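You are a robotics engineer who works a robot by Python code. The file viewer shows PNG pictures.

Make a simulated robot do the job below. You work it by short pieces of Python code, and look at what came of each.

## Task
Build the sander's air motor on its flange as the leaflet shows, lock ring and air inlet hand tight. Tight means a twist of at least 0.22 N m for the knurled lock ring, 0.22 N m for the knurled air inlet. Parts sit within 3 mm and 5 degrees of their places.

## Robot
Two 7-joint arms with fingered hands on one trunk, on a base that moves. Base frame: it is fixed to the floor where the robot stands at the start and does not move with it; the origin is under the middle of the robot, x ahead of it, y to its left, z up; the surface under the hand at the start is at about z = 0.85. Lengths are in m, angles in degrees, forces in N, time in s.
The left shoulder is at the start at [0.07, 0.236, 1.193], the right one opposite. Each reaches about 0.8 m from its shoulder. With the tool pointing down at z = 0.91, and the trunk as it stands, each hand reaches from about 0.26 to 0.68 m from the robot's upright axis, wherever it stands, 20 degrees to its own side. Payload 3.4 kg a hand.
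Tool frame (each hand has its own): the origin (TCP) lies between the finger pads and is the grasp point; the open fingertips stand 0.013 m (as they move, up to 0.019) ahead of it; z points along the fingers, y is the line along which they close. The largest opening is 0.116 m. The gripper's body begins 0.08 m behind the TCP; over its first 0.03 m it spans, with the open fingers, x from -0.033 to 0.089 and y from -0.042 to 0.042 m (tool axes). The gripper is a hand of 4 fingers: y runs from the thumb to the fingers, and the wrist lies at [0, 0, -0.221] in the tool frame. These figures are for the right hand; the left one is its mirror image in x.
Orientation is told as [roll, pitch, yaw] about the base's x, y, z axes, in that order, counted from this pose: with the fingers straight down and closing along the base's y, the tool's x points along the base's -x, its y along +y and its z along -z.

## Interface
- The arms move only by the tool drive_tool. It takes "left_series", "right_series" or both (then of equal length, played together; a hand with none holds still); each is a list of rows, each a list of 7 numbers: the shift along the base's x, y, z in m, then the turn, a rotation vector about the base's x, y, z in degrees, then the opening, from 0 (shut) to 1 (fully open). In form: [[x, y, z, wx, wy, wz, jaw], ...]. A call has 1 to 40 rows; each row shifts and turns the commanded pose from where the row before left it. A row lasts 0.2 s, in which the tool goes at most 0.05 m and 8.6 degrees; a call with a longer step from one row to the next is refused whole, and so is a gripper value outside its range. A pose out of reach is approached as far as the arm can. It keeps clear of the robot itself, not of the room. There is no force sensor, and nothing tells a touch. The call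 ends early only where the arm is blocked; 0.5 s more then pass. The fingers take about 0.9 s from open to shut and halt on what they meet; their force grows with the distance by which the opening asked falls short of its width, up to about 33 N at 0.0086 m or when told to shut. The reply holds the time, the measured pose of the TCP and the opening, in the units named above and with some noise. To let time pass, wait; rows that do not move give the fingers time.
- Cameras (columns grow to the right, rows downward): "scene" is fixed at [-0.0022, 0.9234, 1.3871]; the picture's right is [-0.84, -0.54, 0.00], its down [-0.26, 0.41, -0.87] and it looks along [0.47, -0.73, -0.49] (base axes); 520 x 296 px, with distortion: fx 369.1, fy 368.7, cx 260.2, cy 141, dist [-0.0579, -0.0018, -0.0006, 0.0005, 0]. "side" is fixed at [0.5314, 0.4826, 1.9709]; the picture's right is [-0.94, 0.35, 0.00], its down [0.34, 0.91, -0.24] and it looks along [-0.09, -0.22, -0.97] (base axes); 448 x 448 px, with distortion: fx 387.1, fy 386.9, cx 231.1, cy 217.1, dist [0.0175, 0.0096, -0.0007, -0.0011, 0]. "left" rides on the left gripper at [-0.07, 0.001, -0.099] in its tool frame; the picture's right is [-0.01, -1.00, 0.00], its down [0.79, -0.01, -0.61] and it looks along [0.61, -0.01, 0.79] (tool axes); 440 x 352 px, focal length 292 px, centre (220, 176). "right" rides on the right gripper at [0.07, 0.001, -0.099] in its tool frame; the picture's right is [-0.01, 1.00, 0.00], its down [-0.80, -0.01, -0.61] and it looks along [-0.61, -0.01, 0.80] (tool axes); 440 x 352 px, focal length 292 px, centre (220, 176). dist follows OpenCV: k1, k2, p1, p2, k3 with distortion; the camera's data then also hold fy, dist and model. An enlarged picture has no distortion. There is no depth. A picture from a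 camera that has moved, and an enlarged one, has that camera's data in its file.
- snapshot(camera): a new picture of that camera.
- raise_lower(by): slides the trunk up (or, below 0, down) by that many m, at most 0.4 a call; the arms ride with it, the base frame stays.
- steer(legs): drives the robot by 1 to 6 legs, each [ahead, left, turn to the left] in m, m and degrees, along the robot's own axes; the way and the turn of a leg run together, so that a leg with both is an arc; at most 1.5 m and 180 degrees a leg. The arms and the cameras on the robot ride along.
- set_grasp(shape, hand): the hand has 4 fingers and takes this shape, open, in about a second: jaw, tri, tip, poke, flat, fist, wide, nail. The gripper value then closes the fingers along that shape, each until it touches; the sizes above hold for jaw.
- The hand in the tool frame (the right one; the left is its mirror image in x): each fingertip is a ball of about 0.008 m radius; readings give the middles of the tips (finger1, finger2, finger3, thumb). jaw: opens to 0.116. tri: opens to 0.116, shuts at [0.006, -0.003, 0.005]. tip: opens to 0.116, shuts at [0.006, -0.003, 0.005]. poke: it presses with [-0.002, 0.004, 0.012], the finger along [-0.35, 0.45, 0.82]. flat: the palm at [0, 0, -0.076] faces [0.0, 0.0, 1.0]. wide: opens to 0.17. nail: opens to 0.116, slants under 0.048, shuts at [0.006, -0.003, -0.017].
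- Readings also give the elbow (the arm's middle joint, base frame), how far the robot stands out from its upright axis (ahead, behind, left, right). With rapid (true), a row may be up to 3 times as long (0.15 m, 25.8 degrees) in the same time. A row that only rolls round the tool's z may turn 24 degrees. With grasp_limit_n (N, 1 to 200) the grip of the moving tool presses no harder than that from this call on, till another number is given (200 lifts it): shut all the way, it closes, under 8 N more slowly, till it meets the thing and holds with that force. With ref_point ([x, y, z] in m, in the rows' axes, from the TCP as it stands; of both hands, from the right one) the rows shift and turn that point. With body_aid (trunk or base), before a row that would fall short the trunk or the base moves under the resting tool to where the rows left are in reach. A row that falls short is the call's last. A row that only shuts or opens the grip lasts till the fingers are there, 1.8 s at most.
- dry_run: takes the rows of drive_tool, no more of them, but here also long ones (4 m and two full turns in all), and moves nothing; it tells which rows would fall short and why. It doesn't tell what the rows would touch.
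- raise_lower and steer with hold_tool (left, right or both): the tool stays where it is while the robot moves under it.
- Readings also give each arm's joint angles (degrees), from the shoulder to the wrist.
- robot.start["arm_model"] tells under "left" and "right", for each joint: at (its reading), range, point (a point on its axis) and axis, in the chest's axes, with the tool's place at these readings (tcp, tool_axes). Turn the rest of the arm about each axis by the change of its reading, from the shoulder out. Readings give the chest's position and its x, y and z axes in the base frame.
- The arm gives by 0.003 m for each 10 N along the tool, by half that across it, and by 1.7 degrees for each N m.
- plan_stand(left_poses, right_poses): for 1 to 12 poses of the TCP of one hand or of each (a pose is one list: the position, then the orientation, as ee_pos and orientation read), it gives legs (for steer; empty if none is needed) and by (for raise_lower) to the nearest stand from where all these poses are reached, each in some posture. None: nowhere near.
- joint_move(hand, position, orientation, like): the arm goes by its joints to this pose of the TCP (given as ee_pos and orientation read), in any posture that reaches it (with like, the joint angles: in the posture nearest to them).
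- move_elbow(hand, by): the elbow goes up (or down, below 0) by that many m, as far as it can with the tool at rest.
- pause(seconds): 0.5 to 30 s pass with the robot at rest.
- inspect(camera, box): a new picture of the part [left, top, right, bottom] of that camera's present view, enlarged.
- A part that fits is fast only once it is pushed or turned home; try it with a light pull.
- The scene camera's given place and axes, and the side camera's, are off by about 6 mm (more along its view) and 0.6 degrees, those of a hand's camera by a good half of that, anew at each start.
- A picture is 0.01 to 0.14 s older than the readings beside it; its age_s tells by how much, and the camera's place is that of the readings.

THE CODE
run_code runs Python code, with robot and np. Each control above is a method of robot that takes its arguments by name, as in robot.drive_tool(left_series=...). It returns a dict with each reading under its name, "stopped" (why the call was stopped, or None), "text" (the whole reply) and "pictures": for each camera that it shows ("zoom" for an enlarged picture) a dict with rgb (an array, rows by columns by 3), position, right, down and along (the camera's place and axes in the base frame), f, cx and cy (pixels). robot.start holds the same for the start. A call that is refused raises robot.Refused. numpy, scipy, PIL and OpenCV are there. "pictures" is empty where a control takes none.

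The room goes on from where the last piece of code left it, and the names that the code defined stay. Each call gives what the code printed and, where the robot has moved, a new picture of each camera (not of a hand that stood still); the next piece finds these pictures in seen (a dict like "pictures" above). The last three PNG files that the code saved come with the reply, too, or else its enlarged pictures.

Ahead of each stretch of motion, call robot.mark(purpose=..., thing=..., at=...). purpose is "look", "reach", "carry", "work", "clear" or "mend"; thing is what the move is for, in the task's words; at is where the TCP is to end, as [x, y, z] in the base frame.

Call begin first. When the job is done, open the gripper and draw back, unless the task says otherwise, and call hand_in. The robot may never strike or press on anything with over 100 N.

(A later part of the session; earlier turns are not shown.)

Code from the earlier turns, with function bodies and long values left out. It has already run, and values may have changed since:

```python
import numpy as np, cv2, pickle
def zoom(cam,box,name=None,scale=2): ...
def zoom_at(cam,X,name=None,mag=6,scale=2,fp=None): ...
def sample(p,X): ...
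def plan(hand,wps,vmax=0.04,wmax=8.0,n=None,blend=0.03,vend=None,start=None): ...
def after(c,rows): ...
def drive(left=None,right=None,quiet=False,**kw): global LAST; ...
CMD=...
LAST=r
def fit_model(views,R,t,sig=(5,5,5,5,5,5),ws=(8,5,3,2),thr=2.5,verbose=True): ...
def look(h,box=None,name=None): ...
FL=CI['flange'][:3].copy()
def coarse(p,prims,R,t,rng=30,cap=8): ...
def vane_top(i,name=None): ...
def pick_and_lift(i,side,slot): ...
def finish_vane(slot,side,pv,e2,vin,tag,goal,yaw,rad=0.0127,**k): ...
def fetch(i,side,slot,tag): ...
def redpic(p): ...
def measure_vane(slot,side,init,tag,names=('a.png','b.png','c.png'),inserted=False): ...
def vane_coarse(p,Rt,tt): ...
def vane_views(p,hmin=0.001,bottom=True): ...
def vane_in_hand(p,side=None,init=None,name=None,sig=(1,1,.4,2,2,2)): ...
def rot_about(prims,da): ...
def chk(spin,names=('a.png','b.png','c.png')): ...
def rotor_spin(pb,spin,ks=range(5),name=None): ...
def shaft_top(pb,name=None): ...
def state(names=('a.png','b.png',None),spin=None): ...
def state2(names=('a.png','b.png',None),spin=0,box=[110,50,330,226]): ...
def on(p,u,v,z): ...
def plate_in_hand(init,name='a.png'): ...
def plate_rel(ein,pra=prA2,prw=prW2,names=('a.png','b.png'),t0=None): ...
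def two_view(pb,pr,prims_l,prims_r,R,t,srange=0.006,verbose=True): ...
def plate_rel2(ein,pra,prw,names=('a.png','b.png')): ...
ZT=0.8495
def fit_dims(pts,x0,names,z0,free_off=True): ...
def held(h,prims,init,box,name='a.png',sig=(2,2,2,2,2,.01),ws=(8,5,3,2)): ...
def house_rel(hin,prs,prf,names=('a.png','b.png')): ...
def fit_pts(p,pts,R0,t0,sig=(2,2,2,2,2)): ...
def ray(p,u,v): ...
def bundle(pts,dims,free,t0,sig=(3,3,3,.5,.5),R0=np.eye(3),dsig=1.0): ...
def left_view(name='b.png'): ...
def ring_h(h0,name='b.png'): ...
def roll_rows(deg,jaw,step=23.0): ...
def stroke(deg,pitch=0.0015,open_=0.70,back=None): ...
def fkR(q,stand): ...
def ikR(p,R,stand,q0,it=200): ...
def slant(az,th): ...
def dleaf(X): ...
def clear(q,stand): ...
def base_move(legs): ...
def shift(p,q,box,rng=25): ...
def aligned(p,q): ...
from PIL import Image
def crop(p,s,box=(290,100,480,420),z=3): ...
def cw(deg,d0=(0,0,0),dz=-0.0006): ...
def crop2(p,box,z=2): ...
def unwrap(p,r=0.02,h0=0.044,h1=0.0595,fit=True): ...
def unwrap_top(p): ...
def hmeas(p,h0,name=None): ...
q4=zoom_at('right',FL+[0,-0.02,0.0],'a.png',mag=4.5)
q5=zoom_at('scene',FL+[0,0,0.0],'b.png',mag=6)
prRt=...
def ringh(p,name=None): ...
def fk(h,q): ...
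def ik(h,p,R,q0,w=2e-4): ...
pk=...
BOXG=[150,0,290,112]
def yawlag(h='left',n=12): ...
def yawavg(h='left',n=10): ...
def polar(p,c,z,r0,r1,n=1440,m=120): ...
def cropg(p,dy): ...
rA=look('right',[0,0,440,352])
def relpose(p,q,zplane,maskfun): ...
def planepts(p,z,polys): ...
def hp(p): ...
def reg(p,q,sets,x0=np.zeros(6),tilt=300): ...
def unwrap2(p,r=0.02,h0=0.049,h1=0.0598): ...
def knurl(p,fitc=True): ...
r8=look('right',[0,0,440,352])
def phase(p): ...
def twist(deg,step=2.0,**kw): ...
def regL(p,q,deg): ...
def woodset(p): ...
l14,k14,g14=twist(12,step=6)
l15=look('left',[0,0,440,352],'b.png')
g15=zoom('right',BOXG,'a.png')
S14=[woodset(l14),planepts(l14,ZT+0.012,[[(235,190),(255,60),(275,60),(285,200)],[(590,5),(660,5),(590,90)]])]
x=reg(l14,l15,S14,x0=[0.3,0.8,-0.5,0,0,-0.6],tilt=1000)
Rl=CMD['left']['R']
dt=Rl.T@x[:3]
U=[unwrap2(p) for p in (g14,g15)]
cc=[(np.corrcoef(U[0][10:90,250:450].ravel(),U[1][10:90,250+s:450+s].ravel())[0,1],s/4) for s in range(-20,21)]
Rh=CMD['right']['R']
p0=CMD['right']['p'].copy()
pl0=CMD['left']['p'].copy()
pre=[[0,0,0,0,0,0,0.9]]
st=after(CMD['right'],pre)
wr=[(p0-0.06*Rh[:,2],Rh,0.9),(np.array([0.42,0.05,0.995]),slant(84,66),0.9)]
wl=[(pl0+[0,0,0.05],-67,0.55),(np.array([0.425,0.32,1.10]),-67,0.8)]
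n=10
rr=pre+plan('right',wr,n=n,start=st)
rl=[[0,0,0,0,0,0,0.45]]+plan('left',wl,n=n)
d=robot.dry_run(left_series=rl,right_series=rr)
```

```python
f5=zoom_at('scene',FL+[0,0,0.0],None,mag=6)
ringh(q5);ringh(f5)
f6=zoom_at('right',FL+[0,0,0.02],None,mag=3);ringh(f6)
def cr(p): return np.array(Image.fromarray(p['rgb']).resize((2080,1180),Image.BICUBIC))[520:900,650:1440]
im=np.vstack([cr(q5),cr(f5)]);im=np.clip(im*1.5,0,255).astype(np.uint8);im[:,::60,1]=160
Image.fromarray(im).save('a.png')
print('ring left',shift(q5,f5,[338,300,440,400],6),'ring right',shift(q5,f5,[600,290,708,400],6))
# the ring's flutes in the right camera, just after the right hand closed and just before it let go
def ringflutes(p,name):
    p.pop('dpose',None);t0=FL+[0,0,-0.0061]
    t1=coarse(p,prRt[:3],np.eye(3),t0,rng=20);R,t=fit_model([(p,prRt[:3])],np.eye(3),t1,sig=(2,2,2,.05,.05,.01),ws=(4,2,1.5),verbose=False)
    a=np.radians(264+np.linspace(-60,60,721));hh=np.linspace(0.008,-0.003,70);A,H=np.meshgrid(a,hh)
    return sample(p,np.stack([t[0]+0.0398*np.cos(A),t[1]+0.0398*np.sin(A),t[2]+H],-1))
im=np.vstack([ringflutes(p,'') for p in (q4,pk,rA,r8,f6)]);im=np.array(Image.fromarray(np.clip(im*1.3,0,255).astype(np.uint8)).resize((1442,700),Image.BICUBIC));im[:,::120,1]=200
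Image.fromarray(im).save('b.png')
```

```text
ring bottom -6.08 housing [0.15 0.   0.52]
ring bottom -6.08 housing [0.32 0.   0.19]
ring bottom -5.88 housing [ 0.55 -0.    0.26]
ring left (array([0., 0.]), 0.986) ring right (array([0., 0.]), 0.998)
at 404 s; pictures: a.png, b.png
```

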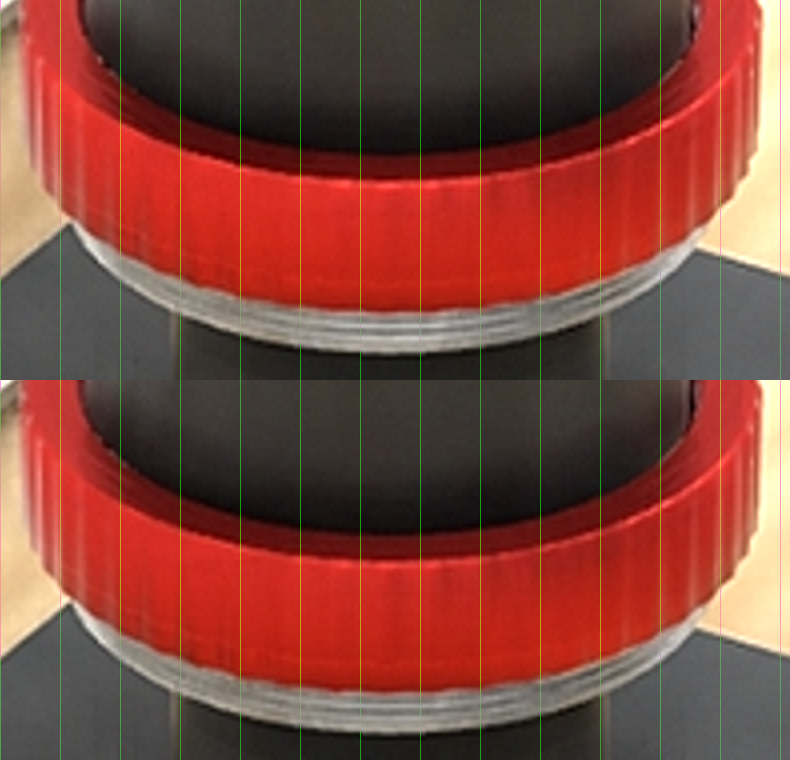

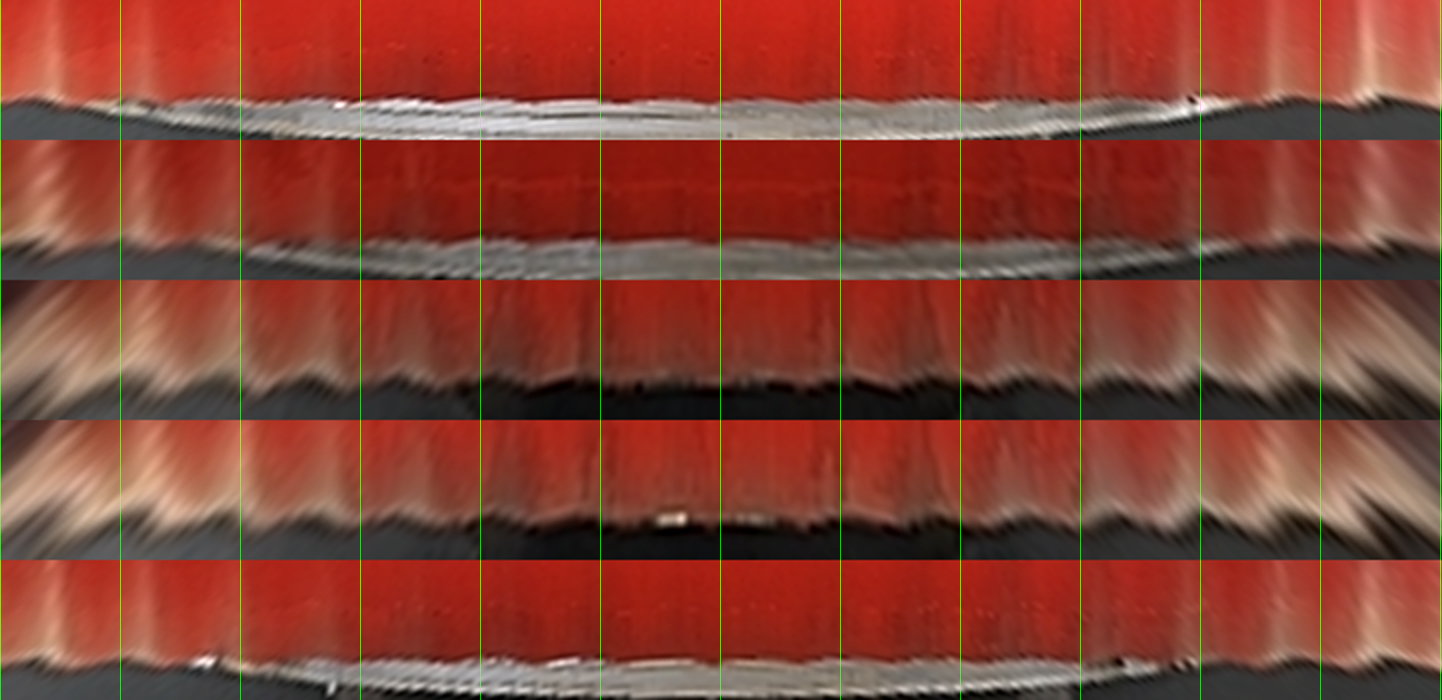

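Request:
hand_in()

```text
Handed in.
```

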